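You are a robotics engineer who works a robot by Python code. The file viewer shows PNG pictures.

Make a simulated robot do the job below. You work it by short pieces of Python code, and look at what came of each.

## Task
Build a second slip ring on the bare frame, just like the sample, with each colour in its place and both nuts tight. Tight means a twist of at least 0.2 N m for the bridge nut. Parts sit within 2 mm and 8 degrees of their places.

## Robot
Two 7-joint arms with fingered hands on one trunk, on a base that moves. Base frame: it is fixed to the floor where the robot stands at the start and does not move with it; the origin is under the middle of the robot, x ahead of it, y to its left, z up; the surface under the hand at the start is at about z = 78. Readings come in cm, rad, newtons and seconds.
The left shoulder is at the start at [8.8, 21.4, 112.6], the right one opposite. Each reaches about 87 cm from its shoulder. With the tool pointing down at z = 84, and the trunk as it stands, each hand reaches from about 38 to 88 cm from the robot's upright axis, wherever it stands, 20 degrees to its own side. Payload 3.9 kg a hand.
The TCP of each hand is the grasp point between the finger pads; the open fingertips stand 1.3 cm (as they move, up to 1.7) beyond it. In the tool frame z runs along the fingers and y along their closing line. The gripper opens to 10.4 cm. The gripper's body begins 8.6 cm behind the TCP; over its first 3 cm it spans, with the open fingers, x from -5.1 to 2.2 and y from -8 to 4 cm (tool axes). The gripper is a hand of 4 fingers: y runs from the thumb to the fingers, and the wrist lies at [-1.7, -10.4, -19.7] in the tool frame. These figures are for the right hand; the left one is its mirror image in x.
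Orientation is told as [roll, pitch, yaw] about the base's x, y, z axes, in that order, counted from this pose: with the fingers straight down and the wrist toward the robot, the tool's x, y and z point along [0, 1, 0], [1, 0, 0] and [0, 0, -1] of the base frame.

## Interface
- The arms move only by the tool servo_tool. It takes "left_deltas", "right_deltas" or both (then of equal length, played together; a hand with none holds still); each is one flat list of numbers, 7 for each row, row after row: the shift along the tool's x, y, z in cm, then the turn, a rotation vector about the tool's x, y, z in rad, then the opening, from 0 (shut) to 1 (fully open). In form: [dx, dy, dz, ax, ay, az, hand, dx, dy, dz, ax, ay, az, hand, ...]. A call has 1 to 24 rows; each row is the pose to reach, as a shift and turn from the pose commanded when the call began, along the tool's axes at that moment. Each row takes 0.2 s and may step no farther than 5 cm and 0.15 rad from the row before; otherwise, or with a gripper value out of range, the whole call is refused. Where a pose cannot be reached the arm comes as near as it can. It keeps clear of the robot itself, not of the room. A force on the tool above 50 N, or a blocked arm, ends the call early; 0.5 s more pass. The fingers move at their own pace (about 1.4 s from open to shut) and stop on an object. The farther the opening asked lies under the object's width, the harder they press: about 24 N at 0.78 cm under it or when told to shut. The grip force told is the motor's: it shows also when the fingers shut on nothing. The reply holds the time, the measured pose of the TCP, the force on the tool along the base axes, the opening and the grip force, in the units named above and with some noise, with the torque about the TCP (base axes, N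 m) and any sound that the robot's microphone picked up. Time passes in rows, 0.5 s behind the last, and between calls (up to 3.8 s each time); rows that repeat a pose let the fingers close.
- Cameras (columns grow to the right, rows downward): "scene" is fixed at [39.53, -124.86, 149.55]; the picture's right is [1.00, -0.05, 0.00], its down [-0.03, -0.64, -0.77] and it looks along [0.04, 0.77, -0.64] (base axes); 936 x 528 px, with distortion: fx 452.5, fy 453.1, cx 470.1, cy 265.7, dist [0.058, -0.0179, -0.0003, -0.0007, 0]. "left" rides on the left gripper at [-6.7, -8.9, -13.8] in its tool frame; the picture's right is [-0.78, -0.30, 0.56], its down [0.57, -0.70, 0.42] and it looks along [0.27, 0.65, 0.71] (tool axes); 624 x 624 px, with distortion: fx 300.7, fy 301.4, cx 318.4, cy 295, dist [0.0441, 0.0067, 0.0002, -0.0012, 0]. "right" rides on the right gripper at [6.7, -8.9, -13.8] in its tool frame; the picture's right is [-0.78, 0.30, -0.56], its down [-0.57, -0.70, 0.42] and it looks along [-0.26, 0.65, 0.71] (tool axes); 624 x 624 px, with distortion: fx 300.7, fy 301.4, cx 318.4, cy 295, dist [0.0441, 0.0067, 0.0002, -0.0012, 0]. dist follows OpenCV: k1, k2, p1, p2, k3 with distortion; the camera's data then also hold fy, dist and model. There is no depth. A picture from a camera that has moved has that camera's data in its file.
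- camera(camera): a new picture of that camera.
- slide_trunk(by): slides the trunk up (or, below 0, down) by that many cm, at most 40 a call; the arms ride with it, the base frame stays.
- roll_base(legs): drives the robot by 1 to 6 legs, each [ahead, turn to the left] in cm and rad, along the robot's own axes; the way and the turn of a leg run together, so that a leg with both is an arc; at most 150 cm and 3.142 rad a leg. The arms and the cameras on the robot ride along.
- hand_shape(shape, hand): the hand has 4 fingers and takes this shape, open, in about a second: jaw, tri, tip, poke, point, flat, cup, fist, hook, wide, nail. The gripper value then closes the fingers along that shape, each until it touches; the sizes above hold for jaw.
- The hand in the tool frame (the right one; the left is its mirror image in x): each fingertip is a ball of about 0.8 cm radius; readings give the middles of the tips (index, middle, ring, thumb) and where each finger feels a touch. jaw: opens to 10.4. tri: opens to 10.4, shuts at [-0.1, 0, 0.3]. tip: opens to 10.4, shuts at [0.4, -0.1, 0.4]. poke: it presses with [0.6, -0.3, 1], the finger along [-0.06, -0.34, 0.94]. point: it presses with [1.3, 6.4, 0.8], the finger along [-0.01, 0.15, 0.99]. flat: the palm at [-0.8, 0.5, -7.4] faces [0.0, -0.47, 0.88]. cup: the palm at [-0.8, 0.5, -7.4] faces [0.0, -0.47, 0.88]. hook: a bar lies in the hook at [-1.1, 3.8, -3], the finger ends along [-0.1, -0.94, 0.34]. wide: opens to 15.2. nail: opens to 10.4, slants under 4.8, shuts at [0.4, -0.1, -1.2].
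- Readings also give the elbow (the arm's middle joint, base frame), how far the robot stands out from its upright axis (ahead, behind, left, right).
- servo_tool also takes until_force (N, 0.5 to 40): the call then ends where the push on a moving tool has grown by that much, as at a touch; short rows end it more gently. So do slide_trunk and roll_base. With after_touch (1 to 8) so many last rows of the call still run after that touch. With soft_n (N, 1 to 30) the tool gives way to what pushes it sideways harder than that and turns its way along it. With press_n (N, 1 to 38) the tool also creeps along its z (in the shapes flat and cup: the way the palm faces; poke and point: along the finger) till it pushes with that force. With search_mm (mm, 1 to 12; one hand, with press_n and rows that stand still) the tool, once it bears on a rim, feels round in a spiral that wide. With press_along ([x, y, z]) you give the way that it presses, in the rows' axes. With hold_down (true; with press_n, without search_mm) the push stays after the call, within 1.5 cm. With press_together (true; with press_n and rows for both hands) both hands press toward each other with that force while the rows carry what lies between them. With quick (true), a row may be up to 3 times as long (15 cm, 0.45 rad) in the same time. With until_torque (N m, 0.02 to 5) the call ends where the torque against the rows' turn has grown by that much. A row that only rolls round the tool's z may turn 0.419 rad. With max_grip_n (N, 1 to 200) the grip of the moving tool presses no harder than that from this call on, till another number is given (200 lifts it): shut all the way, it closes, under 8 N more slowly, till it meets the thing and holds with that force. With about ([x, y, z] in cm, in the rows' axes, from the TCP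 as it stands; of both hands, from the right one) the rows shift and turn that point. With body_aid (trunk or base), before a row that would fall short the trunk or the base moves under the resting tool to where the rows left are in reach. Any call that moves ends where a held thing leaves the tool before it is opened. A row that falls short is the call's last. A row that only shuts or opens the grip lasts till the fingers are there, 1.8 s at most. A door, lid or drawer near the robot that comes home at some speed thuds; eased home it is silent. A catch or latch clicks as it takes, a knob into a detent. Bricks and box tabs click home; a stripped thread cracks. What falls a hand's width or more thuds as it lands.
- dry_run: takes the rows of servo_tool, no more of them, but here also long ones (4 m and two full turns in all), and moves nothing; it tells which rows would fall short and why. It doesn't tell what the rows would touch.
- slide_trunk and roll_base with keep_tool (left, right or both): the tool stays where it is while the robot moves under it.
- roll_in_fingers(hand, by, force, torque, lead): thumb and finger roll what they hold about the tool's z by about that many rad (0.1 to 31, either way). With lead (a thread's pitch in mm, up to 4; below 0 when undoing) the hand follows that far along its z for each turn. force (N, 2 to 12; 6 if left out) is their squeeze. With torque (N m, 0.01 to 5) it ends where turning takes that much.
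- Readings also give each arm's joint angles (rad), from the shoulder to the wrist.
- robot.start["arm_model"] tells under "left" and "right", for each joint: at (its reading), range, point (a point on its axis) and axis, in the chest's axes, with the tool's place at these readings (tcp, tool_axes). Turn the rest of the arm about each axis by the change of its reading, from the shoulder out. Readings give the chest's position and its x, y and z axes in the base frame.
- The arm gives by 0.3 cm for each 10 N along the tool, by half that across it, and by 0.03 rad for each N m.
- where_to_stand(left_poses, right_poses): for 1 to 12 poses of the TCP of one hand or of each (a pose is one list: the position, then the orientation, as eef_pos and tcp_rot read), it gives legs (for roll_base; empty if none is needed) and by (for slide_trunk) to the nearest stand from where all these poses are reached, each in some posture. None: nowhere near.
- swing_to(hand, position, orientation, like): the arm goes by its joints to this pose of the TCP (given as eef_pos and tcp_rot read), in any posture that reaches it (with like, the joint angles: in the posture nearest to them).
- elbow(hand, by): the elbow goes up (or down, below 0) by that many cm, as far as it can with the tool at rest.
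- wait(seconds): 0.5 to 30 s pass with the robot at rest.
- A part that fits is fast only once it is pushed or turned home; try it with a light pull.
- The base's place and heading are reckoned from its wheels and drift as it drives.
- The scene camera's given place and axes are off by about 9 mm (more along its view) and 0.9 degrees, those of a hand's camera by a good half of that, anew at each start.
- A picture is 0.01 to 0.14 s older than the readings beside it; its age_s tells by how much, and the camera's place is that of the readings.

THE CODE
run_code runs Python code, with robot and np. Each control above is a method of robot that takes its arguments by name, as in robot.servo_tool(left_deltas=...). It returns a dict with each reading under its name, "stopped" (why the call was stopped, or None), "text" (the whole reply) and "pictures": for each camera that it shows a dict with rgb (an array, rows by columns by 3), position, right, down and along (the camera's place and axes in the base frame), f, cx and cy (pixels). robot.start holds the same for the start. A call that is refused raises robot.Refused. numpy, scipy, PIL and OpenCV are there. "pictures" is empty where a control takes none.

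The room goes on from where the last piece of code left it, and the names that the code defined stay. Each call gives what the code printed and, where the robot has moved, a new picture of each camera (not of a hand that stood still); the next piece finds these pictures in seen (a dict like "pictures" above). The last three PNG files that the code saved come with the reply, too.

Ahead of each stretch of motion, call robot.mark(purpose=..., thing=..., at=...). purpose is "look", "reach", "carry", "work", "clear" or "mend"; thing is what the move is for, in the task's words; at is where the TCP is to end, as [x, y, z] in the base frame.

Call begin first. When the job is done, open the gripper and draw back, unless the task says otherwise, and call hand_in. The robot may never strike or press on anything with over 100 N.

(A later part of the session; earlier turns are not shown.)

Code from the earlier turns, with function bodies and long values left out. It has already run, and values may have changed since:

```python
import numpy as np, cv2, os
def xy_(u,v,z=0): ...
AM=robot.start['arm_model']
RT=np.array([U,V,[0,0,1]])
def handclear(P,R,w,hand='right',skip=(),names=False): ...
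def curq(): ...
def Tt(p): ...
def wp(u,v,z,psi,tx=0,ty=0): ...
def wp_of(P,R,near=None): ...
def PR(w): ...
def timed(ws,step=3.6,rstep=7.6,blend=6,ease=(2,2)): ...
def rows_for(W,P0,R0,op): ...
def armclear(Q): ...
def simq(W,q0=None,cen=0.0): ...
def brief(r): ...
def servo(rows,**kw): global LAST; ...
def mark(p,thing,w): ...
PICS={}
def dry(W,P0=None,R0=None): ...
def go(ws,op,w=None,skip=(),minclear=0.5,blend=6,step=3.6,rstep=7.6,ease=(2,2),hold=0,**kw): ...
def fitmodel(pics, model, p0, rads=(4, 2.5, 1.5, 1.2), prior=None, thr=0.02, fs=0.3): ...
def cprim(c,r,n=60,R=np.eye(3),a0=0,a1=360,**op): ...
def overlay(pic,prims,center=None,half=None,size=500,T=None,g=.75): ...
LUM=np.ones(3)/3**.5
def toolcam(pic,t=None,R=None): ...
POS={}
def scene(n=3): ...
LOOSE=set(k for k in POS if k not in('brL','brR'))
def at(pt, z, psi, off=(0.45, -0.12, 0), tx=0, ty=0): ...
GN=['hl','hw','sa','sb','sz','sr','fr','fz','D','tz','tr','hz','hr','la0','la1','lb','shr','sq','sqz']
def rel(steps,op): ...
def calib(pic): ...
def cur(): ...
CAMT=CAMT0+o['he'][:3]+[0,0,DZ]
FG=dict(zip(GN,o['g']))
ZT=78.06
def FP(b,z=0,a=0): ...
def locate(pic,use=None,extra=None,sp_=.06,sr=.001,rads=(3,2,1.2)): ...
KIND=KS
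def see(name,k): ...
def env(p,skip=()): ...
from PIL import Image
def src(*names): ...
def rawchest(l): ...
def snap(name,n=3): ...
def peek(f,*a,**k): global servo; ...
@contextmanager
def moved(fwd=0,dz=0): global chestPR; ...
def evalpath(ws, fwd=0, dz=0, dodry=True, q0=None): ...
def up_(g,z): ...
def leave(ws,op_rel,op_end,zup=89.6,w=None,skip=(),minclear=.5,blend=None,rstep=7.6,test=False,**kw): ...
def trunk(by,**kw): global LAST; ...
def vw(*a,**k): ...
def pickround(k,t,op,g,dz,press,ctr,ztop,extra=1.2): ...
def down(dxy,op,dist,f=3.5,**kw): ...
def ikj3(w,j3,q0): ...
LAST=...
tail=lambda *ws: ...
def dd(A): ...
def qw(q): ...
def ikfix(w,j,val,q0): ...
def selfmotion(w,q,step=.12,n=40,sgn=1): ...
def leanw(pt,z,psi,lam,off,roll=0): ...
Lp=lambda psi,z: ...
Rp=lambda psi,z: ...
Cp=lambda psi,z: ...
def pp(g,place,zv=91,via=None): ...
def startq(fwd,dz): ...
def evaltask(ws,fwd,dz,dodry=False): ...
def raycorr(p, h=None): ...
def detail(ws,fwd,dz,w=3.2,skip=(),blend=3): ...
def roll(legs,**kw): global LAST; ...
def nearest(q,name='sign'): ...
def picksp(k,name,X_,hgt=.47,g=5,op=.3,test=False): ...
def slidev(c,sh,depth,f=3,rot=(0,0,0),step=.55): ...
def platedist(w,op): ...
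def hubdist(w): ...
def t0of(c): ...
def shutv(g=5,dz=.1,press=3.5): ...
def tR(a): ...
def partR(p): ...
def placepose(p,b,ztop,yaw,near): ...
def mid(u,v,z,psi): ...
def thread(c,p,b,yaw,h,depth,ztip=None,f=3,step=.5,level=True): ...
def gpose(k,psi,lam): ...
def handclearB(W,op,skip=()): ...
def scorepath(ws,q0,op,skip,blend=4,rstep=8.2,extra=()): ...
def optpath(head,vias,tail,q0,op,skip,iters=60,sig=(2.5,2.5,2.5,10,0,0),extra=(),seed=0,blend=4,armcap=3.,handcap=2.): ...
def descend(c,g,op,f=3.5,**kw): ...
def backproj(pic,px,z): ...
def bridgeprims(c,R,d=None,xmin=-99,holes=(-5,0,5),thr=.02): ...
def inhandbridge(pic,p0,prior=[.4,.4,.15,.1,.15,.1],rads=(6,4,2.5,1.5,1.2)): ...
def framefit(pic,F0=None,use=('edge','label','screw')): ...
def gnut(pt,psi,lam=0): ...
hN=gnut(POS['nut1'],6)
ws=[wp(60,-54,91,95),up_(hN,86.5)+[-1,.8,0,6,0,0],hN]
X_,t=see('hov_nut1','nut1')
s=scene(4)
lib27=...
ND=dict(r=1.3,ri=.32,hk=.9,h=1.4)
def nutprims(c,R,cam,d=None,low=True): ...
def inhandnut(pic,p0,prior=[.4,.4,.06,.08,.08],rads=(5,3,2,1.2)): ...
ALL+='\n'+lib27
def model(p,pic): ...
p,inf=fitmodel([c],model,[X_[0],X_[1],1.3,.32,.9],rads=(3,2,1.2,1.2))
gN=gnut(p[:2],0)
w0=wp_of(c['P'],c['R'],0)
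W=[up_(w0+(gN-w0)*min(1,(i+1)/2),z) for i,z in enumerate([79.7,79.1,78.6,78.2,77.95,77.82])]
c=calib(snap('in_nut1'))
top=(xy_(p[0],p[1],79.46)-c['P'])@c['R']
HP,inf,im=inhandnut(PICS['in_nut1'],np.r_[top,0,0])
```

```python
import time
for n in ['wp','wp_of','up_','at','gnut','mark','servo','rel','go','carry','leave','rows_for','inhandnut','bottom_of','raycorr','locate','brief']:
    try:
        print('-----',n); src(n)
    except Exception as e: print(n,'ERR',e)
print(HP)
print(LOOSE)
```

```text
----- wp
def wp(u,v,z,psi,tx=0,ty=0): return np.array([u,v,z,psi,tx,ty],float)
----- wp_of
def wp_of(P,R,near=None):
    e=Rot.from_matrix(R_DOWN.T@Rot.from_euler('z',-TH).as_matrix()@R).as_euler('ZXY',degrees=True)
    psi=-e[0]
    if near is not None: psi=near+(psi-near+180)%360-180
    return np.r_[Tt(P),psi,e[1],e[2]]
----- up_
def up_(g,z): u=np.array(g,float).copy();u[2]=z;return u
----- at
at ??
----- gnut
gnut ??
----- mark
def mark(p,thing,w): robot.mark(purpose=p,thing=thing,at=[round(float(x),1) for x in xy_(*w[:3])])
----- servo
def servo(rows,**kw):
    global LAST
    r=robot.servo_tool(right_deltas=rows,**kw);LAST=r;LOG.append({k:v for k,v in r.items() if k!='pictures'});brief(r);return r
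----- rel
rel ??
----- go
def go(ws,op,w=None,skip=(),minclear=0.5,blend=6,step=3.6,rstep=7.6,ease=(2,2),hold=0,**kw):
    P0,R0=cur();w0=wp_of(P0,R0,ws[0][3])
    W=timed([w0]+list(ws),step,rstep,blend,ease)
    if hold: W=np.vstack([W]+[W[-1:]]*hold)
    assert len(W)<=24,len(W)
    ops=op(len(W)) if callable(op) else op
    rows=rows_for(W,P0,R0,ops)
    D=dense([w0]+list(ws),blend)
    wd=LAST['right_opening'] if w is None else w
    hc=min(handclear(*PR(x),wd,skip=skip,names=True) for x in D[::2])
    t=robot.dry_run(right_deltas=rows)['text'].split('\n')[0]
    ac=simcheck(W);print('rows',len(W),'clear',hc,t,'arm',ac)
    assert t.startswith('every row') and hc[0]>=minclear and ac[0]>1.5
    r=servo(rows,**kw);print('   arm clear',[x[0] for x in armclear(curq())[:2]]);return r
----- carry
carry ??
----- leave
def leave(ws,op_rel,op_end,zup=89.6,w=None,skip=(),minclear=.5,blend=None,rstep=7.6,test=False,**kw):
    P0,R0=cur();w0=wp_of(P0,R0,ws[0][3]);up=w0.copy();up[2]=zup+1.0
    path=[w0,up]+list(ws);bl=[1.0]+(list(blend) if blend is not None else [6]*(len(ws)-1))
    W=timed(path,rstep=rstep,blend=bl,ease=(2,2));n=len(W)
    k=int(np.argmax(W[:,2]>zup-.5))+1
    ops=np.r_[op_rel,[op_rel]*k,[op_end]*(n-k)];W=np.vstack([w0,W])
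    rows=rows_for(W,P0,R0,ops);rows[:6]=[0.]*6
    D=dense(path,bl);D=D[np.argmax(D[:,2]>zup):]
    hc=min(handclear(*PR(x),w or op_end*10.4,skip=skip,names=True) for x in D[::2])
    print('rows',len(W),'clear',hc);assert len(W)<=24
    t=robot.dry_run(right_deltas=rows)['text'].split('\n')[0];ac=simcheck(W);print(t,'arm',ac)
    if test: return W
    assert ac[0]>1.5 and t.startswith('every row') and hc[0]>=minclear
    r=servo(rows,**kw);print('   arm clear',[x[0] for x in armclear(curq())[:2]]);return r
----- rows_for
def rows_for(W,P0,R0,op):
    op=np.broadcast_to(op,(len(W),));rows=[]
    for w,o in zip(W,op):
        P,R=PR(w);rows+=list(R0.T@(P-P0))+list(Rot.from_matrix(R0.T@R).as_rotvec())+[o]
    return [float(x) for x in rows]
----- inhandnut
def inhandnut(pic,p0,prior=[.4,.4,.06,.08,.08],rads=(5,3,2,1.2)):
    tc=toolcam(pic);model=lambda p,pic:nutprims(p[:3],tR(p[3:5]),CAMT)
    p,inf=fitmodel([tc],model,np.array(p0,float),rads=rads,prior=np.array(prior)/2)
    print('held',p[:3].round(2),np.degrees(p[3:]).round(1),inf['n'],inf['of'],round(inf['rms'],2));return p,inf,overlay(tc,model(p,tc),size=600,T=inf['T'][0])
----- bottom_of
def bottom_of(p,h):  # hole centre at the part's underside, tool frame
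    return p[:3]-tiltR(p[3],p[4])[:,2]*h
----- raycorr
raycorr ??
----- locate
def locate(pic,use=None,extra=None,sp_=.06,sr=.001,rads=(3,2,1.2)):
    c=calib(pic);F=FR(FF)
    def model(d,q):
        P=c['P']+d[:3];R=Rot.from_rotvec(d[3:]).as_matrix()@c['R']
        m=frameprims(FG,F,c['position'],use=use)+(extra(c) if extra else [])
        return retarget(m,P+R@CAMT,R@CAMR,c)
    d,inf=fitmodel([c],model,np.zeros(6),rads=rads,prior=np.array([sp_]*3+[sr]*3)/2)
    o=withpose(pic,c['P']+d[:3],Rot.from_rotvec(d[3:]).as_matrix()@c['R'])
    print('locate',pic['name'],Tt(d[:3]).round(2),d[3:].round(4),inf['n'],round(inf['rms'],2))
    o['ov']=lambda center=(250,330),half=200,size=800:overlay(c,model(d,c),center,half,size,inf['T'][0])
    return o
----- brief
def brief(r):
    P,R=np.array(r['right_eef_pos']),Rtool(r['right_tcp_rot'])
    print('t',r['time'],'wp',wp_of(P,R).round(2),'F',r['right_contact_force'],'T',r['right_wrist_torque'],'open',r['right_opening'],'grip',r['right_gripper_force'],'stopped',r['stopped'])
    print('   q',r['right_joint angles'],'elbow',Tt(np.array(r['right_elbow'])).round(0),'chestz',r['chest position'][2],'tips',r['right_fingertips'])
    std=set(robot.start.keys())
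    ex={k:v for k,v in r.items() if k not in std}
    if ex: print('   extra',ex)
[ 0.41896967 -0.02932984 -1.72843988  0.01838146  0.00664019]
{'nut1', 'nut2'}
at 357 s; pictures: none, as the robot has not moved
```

```python
import inspect
for n in ['nutprims','timed','evalpath','optpath','scorepath','simcheck','simq','handclear','snap','see','scene','vw','thread','topz','dry','armclear','toolcam','calib','frameprims','FP']:
    try:
        print('-----',n); src(n)
    except Exception as e: print(n,'ERR',e)
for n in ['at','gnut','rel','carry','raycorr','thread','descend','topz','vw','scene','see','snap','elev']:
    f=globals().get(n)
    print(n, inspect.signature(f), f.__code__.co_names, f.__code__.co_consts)
print(ND)
pics=robot.camera(camera='right'); print(type(pics), pics.keys() if hasattr(pics,'keys') else '')
```

```text
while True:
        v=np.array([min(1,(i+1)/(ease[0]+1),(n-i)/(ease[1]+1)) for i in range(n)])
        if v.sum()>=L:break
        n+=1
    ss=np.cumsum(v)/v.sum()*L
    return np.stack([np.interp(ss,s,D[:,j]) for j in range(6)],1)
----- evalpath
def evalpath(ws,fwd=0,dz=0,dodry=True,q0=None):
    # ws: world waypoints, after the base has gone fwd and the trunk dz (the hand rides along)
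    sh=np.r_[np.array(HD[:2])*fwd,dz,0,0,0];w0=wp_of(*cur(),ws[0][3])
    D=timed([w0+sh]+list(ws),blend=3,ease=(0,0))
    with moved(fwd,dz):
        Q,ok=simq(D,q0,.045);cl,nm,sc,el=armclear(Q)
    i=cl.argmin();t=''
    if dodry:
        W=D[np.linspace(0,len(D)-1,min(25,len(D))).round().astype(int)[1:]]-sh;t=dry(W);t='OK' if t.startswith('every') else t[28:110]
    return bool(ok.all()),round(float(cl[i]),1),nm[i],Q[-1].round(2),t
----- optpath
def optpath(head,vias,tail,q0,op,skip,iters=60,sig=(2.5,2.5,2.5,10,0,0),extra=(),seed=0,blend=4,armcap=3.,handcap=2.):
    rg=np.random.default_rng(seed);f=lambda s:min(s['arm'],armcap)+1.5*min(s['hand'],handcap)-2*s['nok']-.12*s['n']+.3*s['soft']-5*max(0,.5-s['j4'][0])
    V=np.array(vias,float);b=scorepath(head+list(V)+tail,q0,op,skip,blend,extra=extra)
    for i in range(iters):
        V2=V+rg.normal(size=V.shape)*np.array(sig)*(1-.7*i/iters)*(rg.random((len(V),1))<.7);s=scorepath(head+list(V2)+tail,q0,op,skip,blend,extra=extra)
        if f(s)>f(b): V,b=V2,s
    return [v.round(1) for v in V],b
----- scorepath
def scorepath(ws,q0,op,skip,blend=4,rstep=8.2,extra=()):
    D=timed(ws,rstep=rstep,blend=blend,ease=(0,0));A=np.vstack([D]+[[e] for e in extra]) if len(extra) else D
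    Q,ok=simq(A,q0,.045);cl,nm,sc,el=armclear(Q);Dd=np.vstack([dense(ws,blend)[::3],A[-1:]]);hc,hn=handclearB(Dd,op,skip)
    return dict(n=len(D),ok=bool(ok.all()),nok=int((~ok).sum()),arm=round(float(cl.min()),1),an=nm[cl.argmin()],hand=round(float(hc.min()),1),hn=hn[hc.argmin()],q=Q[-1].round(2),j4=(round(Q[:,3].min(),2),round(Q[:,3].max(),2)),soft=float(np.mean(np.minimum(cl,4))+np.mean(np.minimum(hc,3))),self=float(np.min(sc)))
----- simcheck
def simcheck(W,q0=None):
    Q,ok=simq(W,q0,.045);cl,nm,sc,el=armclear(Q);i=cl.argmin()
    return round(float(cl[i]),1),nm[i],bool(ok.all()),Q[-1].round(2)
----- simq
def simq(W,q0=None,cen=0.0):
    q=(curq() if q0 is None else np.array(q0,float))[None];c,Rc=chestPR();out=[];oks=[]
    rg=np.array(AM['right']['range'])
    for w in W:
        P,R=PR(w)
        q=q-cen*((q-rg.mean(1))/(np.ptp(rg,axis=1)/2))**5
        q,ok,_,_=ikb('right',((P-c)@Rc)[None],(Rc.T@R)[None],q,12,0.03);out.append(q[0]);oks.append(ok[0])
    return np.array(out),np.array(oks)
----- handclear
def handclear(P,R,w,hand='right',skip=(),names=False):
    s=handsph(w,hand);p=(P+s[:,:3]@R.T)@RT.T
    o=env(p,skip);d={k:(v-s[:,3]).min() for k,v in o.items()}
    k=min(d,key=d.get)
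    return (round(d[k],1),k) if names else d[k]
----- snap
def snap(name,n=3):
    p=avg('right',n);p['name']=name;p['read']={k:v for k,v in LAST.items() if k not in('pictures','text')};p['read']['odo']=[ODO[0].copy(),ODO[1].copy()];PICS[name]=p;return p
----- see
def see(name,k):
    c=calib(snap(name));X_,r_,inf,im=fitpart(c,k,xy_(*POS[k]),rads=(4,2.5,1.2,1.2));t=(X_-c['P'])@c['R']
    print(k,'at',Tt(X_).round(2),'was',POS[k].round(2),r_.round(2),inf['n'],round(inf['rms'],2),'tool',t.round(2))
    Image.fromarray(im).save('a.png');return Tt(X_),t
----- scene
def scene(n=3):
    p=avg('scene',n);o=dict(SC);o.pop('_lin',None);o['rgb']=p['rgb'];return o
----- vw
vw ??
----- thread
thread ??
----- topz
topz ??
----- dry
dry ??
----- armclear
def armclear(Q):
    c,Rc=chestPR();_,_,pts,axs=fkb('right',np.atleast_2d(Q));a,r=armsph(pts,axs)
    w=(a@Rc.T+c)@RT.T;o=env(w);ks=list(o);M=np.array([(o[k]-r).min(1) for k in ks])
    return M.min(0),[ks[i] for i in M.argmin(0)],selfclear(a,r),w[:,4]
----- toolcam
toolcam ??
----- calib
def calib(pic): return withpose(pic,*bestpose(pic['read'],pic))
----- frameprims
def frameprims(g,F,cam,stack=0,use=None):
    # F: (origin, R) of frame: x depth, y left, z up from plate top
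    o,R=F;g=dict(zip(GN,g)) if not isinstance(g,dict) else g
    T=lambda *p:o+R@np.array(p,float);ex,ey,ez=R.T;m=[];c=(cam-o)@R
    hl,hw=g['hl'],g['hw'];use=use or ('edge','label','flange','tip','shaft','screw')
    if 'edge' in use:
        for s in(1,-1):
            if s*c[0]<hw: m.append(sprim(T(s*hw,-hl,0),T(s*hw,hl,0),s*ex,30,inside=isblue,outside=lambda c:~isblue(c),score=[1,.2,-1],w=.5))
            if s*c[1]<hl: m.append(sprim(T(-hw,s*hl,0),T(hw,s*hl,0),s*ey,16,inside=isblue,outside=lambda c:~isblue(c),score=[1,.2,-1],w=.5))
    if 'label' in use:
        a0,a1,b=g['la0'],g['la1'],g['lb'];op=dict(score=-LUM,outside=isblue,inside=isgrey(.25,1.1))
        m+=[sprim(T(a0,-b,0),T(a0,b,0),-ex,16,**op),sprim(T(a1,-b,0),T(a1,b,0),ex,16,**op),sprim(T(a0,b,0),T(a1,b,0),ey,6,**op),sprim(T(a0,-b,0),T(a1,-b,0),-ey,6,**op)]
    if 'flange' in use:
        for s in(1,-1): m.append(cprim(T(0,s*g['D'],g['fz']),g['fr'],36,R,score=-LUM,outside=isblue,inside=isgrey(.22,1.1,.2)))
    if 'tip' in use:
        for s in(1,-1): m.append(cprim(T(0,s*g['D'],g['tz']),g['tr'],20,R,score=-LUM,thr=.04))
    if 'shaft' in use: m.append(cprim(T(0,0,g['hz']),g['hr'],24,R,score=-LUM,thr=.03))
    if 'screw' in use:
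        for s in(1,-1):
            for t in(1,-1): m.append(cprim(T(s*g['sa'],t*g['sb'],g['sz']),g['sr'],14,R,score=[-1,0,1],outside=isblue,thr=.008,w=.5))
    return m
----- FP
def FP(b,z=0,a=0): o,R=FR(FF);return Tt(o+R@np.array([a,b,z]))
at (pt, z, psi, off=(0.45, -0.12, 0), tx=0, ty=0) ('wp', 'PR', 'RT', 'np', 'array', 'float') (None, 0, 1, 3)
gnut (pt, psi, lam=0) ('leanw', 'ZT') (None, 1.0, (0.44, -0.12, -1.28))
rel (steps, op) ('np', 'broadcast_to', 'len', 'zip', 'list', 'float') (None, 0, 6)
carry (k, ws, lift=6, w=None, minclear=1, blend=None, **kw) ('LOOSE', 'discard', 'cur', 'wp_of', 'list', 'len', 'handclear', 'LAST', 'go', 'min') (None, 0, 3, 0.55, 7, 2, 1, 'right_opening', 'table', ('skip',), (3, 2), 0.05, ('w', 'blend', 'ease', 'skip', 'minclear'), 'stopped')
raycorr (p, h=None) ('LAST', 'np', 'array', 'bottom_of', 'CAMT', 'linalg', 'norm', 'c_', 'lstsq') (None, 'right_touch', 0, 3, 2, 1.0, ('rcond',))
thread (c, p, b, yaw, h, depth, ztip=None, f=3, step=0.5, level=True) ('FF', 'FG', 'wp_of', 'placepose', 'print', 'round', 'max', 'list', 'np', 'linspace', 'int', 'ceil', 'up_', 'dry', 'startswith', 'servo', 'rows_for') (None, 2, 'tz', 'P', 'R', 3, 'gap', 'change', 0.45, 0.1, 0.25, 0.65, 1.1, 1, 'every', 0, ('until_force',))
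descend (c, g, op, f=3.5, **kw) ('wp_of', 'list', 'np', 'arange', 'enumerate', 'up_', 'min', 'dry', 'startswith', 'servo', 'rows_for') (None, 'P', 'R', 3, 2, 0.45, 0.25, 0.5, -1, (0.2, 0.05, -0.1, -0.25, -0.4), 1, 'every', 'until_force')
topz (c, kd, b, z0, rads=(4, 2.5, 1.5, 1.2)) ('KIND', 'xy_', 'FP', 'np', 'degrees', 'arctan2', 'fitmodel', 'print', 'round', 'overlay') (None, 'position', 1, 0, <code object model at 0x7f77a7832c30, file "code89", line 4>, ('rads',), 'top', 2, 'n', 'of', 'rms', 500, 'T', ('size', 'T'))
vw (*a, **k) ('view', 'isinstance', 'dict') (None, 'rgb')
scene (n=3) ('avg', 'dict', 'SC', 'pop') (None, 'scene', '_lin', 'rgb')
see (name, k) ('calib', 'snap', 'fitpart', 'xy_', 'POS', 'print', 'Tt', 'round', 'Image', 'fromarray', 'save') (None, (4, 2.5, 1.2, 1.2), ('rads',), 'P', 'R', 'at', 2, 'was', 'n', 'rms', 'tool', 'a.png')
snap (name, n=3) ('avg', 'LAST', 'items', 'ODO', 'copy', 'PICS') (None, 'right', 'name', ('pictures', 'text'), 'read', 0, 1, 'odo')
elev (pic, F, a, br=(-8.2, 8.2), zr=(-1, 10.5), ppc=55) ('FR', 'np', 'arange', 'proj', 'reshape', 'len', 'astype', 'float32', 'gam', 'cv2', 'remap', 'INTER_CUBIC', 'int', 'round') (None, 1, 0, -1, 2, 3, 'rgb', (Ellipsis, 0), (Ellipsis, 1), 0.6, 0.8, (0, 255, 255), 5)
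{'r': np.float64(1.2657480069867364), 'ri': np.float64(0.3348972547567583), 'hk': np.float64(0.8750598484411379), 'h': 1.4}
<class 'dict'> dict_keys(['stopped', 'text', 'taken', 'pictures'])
at 357 s; pictures: none, as the robot has not moved
```

```python
for n in ['nutprims','timed']:
    print('-----',n); src(n)
s=scene(3); Image.fromarray(s['rgb'].astype(np.uint8) if s['rgb'].dtype!=np.uint8 else s['rgb']).resize((1872,1056),Image.BICUBIC).save('a.png')
p=snap('nut1_hold2'); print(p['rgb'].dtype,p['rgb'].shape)
pp,inf,im=inhandnut(p,HP)
Image.fromarray(im).save('c.png')
Image.fromarray(np.clip(p['rgb'],0,255).astype(np.uint8)).resize((936,936),Image.BICUBIC).save('b.png')
brief(LAST)
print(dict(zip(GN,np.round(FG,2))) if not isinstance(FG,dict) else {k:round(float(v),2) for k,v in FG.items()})
print(FP(-5,9.6),FP(5,9.6),POS['nut2'])
```

```text
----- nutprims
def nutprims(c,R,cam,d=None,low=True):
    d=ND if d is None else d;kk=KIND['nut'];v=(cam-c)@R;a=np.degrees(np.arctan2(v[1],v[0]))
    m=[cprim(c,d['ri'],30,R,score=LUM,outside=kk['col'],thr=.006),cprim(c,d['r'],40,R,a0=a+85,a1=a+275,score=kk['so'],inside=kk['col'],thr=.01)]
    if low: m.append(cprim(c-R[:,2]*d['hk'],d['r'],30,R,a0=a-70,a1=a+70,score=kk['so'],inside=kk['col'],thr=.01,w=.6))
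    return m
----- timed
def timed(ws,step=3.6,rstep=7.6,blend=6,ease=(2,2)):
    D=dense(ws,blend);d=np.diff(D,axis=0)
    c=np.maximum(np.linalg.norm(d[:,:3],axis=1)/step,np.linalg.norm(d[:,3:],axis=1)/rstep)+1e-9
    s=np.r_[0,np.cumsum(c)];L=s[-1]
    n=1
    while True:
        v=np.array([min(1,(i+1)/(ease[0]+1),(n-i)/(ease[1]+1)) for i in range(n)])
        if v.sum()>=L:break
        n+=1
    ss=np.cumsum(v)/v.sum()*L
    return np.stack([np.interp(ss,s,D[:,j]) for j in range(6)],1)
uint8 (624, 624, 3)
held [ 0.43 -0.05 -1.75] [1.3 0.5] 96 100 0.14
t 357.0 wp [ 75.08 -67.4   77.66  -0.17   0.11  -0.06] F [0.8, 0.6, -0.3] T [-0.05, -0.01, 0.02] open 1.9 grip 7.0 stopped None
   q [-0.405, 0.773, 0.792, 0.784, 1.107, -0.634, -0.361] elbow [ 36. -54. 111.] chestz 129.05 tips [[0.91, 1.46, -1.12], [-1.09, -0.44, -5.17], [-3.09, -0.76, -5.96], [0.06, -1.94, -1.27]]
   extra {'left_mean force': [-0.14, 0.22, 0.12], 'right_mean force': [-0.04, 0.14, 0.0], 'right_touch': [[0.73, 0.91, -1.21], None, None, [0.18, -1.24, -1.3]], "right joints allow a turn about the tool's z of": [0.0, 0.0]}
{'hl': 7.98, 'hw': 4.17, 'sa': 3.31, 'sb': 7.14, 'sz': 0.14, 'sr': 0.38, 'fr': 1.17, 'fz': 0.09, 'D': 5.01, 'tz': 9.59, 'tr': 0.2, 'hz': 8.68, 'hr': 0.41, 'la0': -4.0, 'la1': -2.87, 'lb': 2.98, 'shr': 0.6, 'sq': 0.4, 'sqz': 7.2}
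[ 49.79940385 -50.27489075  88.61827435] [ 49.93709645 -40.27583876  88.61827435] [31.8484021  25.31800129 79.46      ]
at 357 s; pictures: a.png, c.png, b.png
```

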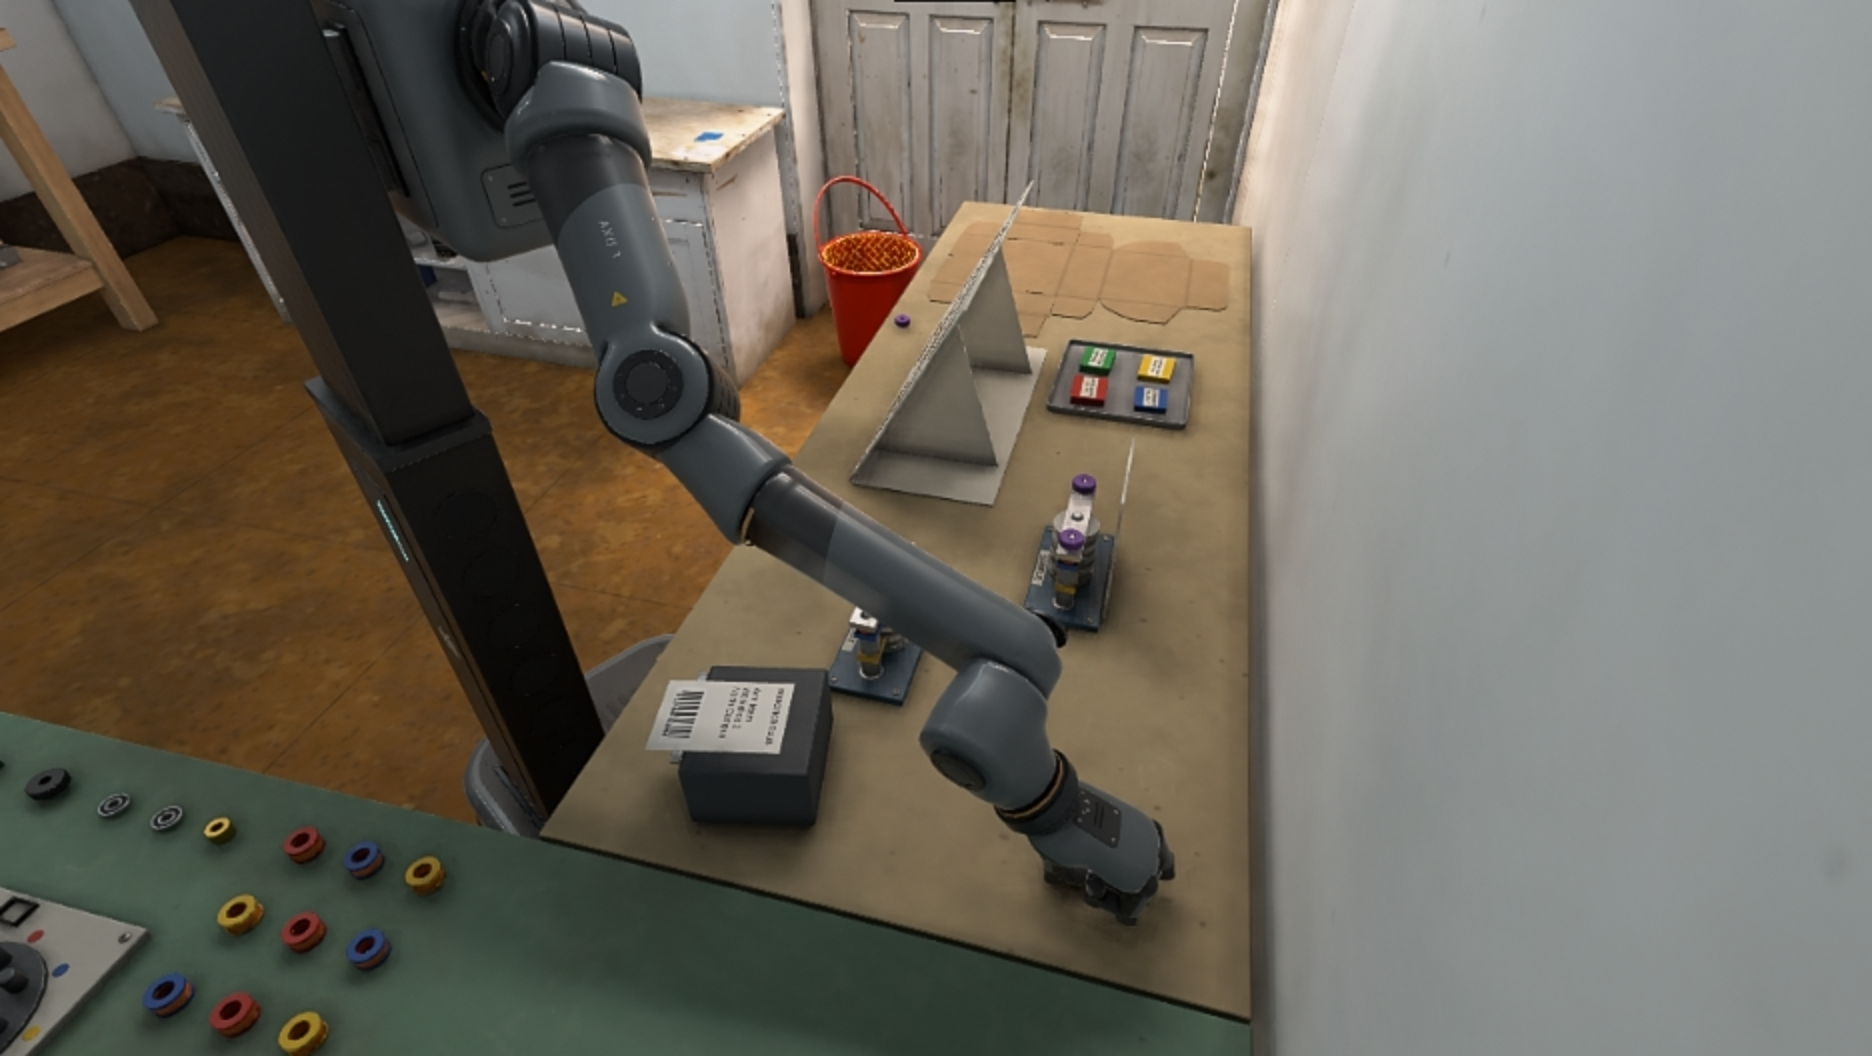

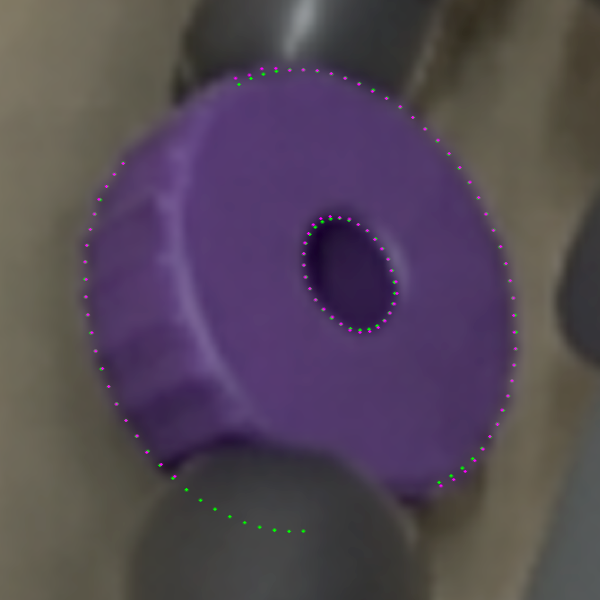

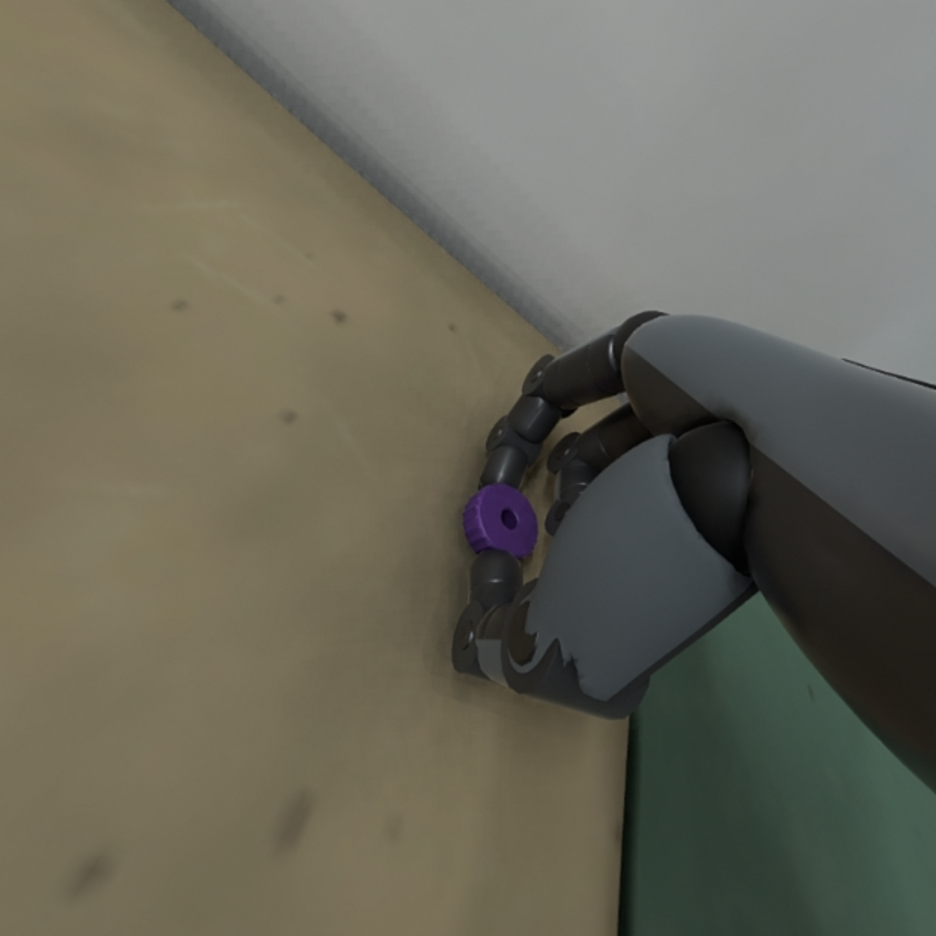

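```python
LOOSE.discard('nut1')
NOFF=(0.45,-0.10,-0.4)  # nut bottom centre in tool
def overpost(b,zb,psi,off=None):
    return at(FP(b),zb,psi,NOFF if off is None else off)
print(overpost(-5,89.4,0),overpost(-5,89.4,130))
w0=wp_of(*cur(),0)
for psi in (45,60,75,90,105,120,135,150,165,180):
    g=overpost(-5,89.4,psi)
    ws=[w0,up_(w0,84),wp(66,-60,93,psi*.5),up_(g,93),g]
    s=scorepath(ws,curq(),2.0,('table',),blend=4)
    g2=overpost(-5,87.15,psi)
    print(psi,s,handclear(*PR(g2),2.4,names=True))
print(AM['right']['range'])
print(env(np.array([[50,-50,90.]])).keys())
```

```text
[ 49.89940385 -50.72489075  89.           0.           0.           0.        ] [ 50.07984509 -49.90903188  89.         130.           0.           0.        ]
45 {'n': 12, 'ok': True, 'nok': 0, 'arm': 14.2, 'an': 'printer', 'hand': 1.3, 'hn': 'frame', 'q': array([-1.07,  0.1 ,  0.82,  2.21,  1.24, -1.01, -0.7 ]), 'j4': (np.float64(0.95), np.float64(2.25)), 'soft': 6.697117769982207, 'self': 4.129482811186719} (np.float64(0.8), 'frame')
60 {'n': 12, 'ok': True, 'nok': 0, 'arm': 14.2, 'an': 'printer', 'hand': 1.3, 'hn': 'frame', 'q': array([-1.04,  0.19,  0.86,  2.13,  1.42, -1.14, -0.97]), 'j4': (np.float64(0.95), np.float64(2.17)), 'soft': 6.697376873306273, 'self': 5.525077649322579} (np.float64(0.7), 'frame')
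75 {'n': 12, 'ok': True, 'nok': 0, 'arm': 14.3, 'an': 'printer', 'hand': 1.3, 'hn': 'frame', 'q': array([-1.01,  0.29,  0.88,  2.05,  1.54, -1.28, -1.2 ]), 'j4': (np.float64(0.96), np.float64(2.08)), 'soft': 6.697617856831319, 'self': 6.961323215080213} (np.float64(0.2), 'frame')
90 {'n': 13, 'ok': True, 'nok': 0, 'arm': 14.4, 'an': 'printer', 'hand': 1.3, 'hn': 'frame', 'q': array([-0.98,  0.38,  0.88,  1.98,  1.61, -1.41, -1.4 ]), 'j4': (np.float64(0.96), np.float64(2.0)), 'soft': 6.69782327645512, 'self': 8.339701861486247} (np.float64(0.4), 'frame')
105 {'n': 15, 'ok': True, 'nok': 0, 'arm': 14.3, 'an': 'printer', 'hand': 1.3, 'hn': 'frame', 'q': array([-0.95,  0.47,  0.86,  1.92,  1.65, -1.54, -1.58]), 'j4': (np.float64(0.95), np.float64(1.94)), 'soft': 6.697978752646193, 'self': 9.608814712801433} (np.float64(0.8), 'frame')
120 {'n': 17, 'ok': True, 'nok': 0, 'arm': 14.3, 'an': 'printer', 'hand': 1.3, 'hn': 'frame', 'q': array([-0.93,  0.56,  0.82,  1.87,  1.66, -1.65, -1.76]), 'j4': (np.float64(0.95), np.float64(1.89)), 'soft': 6.698073993769551, 'self': 10.762624582448598} (np.float64(0.8), 'frame')
135 {'n': 19, 'ok': True, 'nok': 0, 'arm': 14.3, 'an': 'printer', 'hand': 1.3, 'hn': 'frame', 'q': array([-0.91,  0.64,  0.77,  1.85,  1.65, -1.74, -1.93]), 'j4': (np.float64(0.95), np.float64(1.87)), 'soft': 6.69803538862549, 'self': 11.778878420284016} (np.float64(0.8), 'frame')
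150 {'n': 20, 'ok': True, 'nok': 0, 'arm': 14.4, 'an': 'printer', 'hand': 1.3, 'hn': 'frame', 'q': array([-0.91,  0.72,  0.7 ,  1.85,  1.63, -1.8 , -2.1 ]), 'j4': (np.float64(0.96), np.float64(1.86)), 'soft': 6.697914865140906, 'self': 12.664865844892063} (np.float64(0.8), 'frame')
165 {'n': 22, 'ok': True, 'nok': 0, 'arm': 14.4, 'an': 'printer', 'hand': 1.3, 'hn': 'frame', 'q': array([-0.91,  0.8 ,  0.64,  1.87,  1.59, -1.84, -2.27]), 'j4': (np.float64(0.95), np.float64(1.88)), 'soft': 6.697766643892955, 'self': 13.4069343297341} (np.float64(0.8), 'frame')
180 {'n': 24, 'ok': True, 'nok': 0, 'arm': 14.4, 'an': 'printer', 'hand': 1.3, 'hn': 'frame', 'q': array([-0.93,  0.87,  0.57,  1.91,  1.54, -1.86, -2.44]), 'j4': (np.float64(0.95), np.float64(1.92)), 'soft': 6.697602001233525, 'self': 13.876855281836313} (np.float64(0.8), 'frame')
[[-1.15192, 2.96706], [-0.40143, 2.56563], [-2.56563, 2.56563], [0.03491, 2.51327], [-2.86234, 2.86234], [-2.00713, 2.00713], [-3.00197, 3.00197]]
dict_keys(['table', 'wall', 'sign', 'signbase', 'strut', 'sample', 'card', 'printer', 'tray', 'plate', 'frame', 'stack', 'nut2'])
at 357 s; pictures: none, as the robot has not moved
```

```python
g=overpost(-5,89.45,128)
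w0=wp_of(*cur(),0)
ws=[up_(w0,84),wp(65,-59.5,93,62),up_(g,92.2),g]
ws[2][3]=124
print(scorepath([w0]+ws,curq(),2.0,('table',),blend=4))
mark('carry','first nut to the right post',g)
r=go(ws,0,w=2.0,skip=('table',),blend=[3,8,2.0],ease=(3,3),step=3.0,rstep=7.8)
p=snap('nut1_hover');c=locate(p);pp,inf,im=inhandnut(p,HP)
Image.fromarray(im).save('a.png');Image.fromarray(c['ov']((300,330),200,900)).save('b.png')
```

```text
{'n': 17, 'ok': True, 'nok': 0, 'arm': 14.4, 'an': 'printer', 'hand': 1.4, 'hn': 'frame', 'q': array([-0.92,  0.61,  0.8 ,  1.86,  1.66, -1.7 , -1.85]), 'j4': (np.float64(0.96), np.float64(1.87)), 'soft': 6.698467556818898, 'self': 11.216041170859391}
rows 22 clear (np.float64(1.4), 'frame') every row is in reach arm (12.9, 'printer', True, array([-0.91,  0.6 ,  0.8 ,  1.86,  1.66, -1.7 , -1.85]))
t 361.9 wp [ 50.38 -49.81  88.94 127.88  -0.06  -0.11] F [-0.5, 0.0, 0.7] T [-0.04, 0.0, 0.0] open 1.85 grip 7.6 stopped None
   q [-0.925, 0.6, 0.796, 1.869, 1.663, -1.691, -1.847] elbow [ 24. -62. 116.] chestz 129.13 tips [[0.91, 1.46, -1.12], [-1.12, -0.26, -5.68], [-2.93, -0.39, -6.49], [-0.01, -1.92, -1.32]]
   extra {'right_touch': [[0.68, 1.03, -1.18], None, None, [0.21, -1.25, -1.27]], "right joints allow a turn about the tool's z of": [1.745, -1.92]}
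   arm clear [np.float64(17.502117223523918), 'frame']
locate nut1_hover [ 0.14 -0.01  0.01] [-0.0002 -0.0005  0.0002] 85 0.22
held [ 0.4   0.01 -1.68] [1.5 4.2] 89 100 0.32
at 362 s; pictures: scene, right, a.png, b.png
```

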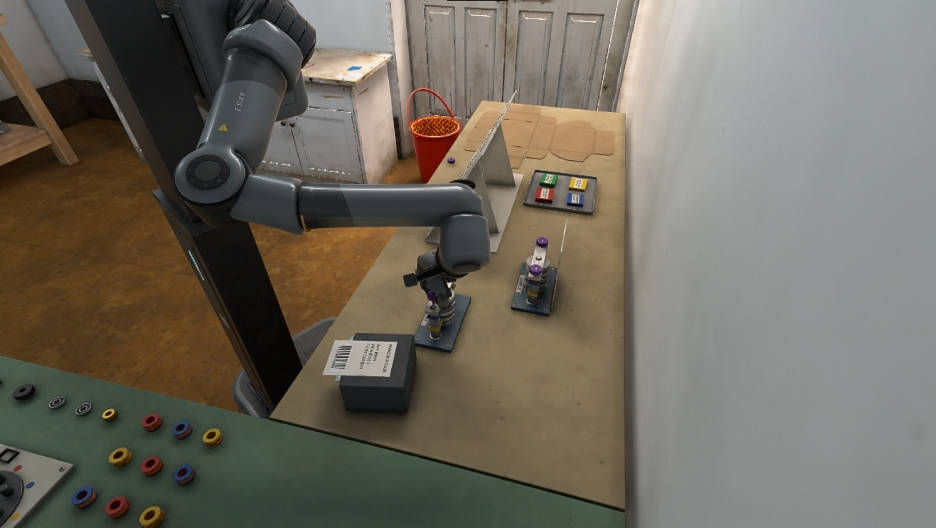

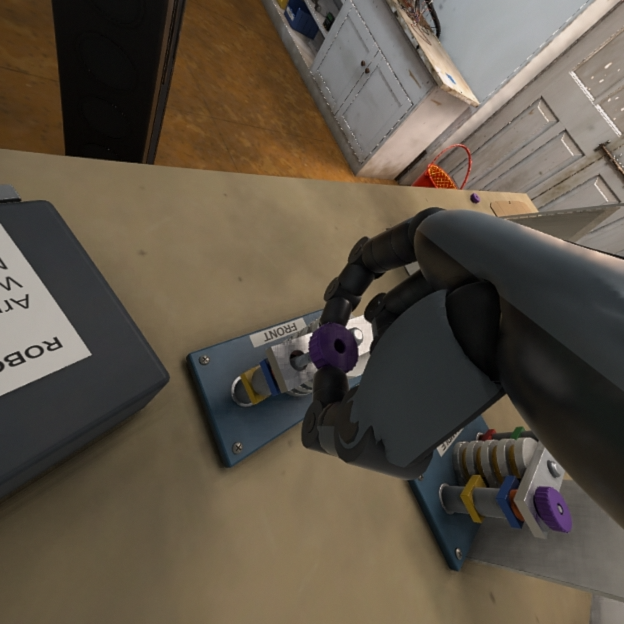

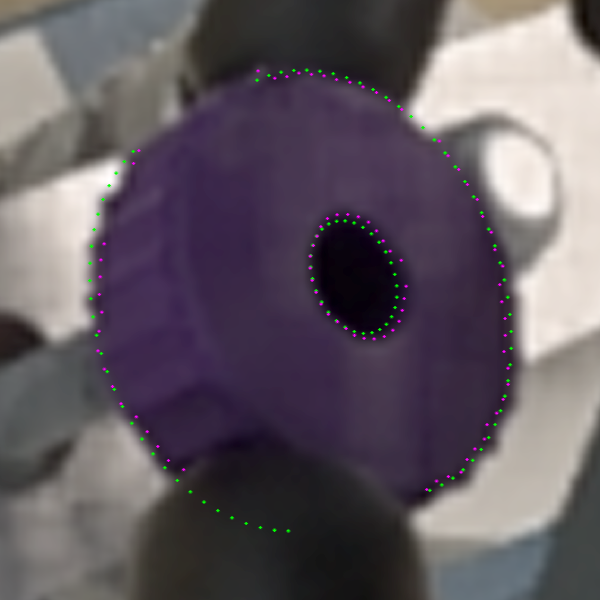

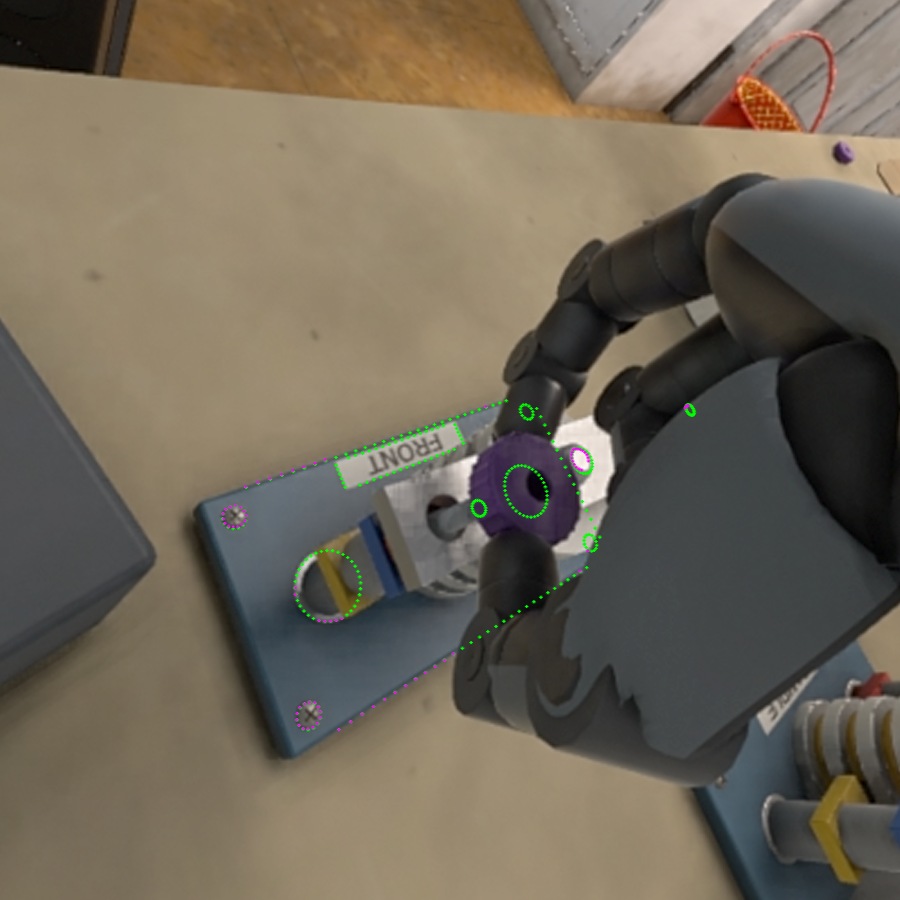

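```python
print(wp_of(c['P'],c['R'],128).round(2))
def nutoff(c,top,b):
    X=Tt(c['P']+c['R']@np.array(top));Xb=Tt(c['P']+c['R']@(np.array(top)+[0,0,1.4]))
    print('top',top,'-> off top',(X-FP(b,9.59)).round(2),'bottom',(Xb-FP(b,9.59)).round(2))
    return Xb-FP(b,9.59)
nutoff(c,(0.46,-0.10,-1.8),-5);nutoff(c,pp[:3].round(2),-5);nutoff(c,(0.43,-0.05,-1.75),-5)
# refit with fixed level pose and a free hole radius
tc=toolcam(p)
def m2(x,pic):
    d=dict(ND);d['ri']=x[3];d['r']=x[4];return nutprims(np.r_[x[:2],-1.8],tR(np.zeros(2)),CAMT,d)
for nm in ('nut1_hold2','nut1_hover'):
    x,inf=fitmodel([toolcam(PICS[nm])],m2,np.array([.45,-.1,0,.335,1.27]),rads=(4,2.5,1.5,1.2),prior=np.array([.3,.3,.1,.1,.1]))
    print(nm,x.round(3),inf['n'],inf['rms'])
big=cv2.resize(p['rgb'][300:400,270:380],None,fx=9,fy=9,interpolation=cv2.INTER_CUBIC)
big=(255*(big/255.)**.6).astype(np.uint8);Image.fromarray(big).save('a.png')
```

```text
[ 50.26 -49.86  89.01 127.86  -0.05  -0.16]
top (0.46, -0.1, -1.8) -> off top [0.16 0.05 2.2 ] bottom [0.16 0.05 0.8 ]
top [ 0.4   0.01 -1.68] -> off top [0.14 0.17 2.08] bottom [0.14 0.17 0.68]
top (0.43, -0.05, -1.75) -> off top [0.15 0.1  2.15] bottom [0.15 0.11 0.75]
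nut1_hold2 [ 0.461 -0.089 -0.     0.337  1.253] 96 0.16486058563949743
nut1_hover [ 0.456 -0.056 -0.     0.359  1.195] 90 0.26406738944030705
at 362 s; pictures: a.png
```

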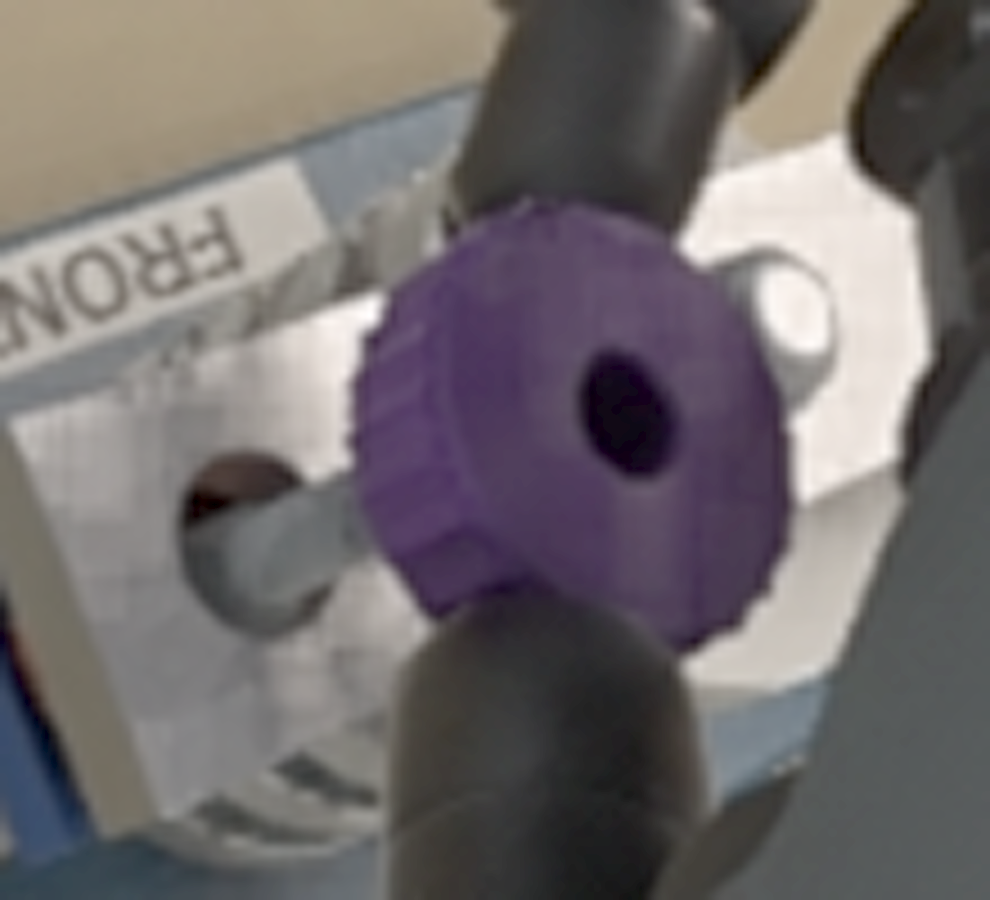

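```python
def tdelta(duvz):
    P,R=cur();return R.T@(RT.T@np.array(duvz,float))
print(tdelta([0,0,-1]),Tt(cur()[1]@tdelta([1,0,0])))
rows=[]
for dz,f in ((.2,.7),(.4,1),(.6,1),(.75,1),(.9,1),(1.05,1),(1.2,1),(1.35,1),(1.5,1),(1.65,1)):
    rows+=list(tdelta([-.155*f,-.08*f,-dz]))+[0,0,0,0]
rows=[float(x) for x in rows]
r=servo(rows,until_force=2.0)
print(r['text'][:600])
p=snap('nut1_on');c=locate(p);pp,inf,im=inhandnut(p,HP)
print(wp_of(c['P'],c['R'],128).round(2));nutoff(c,(0.46,-0.07,-1.8),-5)
def crop(p,name='a.png',box=(270,300,380,400),s=9):
    big=cv2.resize(p['rgb'][box[1]:box[3],box[0]:box[2]],None,fx=s,fy=s,interpolation=cv2.INTER_CUBIC)
    Image.fromarray((255*(big/255.)**.6).astype(np.uint8)).save(name)
crop(p)
```

```text
[ 0.00209041 -0.00113317  0.99999717] [ 1.  0. -0.]
t 364.3 wp [ 50.29 -49.92  87.4  127.77  -0.06  -0.11] F [0.2, -1.1, 0.9] T [0.02, 0.03, 0.04] open 1.85 grip 6.5 stopped None
   q [-0.908, 0.592, 0.764, 1.84, 1.637, -1.67, -1.873] elbow [ 24. -62. 115.] chestz 129.13 tips [[0.91, 1.46, -1.12], [-1.12, -0.26, -5.68], [-2.93, -0.39, -6.49], [0.07, -1.98, -1.26]]
   extra {'right_touch': [[0.76, 0.96, -1.15], None, None, [0.14, -1.32, -1.31]], "right joints allow a turn about the tool's z of": [1.745, -1.92]}
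time: 364.3
left_eef_pos: [40.95, 5.12, 133.83]
left_tcp_rot: [0.001, 0.0, 0.728]
left_contact_force: [0.6, 0.8, -1.0]
left_wrist_torque: [0.01, 0.01, 0.03]
left_opening: 10.36
left_gripper_force: 0.0
left_shape: jaw
left_fingertips: [[-1.15, 5.89, 0.3], [1.03, 5.93, 0.36], [3.51, 6.01, 0.02], [-0.06, -6.02, 0.14]]
left_joint angles: [2.065, 0.604, -1.388, 1.11, -1.609, 1.443, -2.176]
left_elbow: [0.81, 11.04, 146.95]
right_eef_pos: [33.17, -62.62, 87.4]
right_tcp_rot: [-0.002, -0.001, 1.928]
right_contact_force: [0.2, -1.1, 0.9]
right_wrist_torque: [0.02, 0.03, 0.04]
right_opening: 1.85
right
locate nut1_on [ 0.11 -0.04 -0.05] [-0.0001 -0.0003  0.0001] 59 0.2
held [ 0.44 -0.04 -1.74] [4.6 6.9] 84 100 0.25
[ 50.14 -49.96  87.39 127.79  -0.07  -0.2 ]
top (0.46, -0.07, -1.8) -> off top [ 0.02 -0.02  0.58] bottom [ 0.02 -0.02 -0.82]
at 364 s; pictures: scene, right, a.png
```

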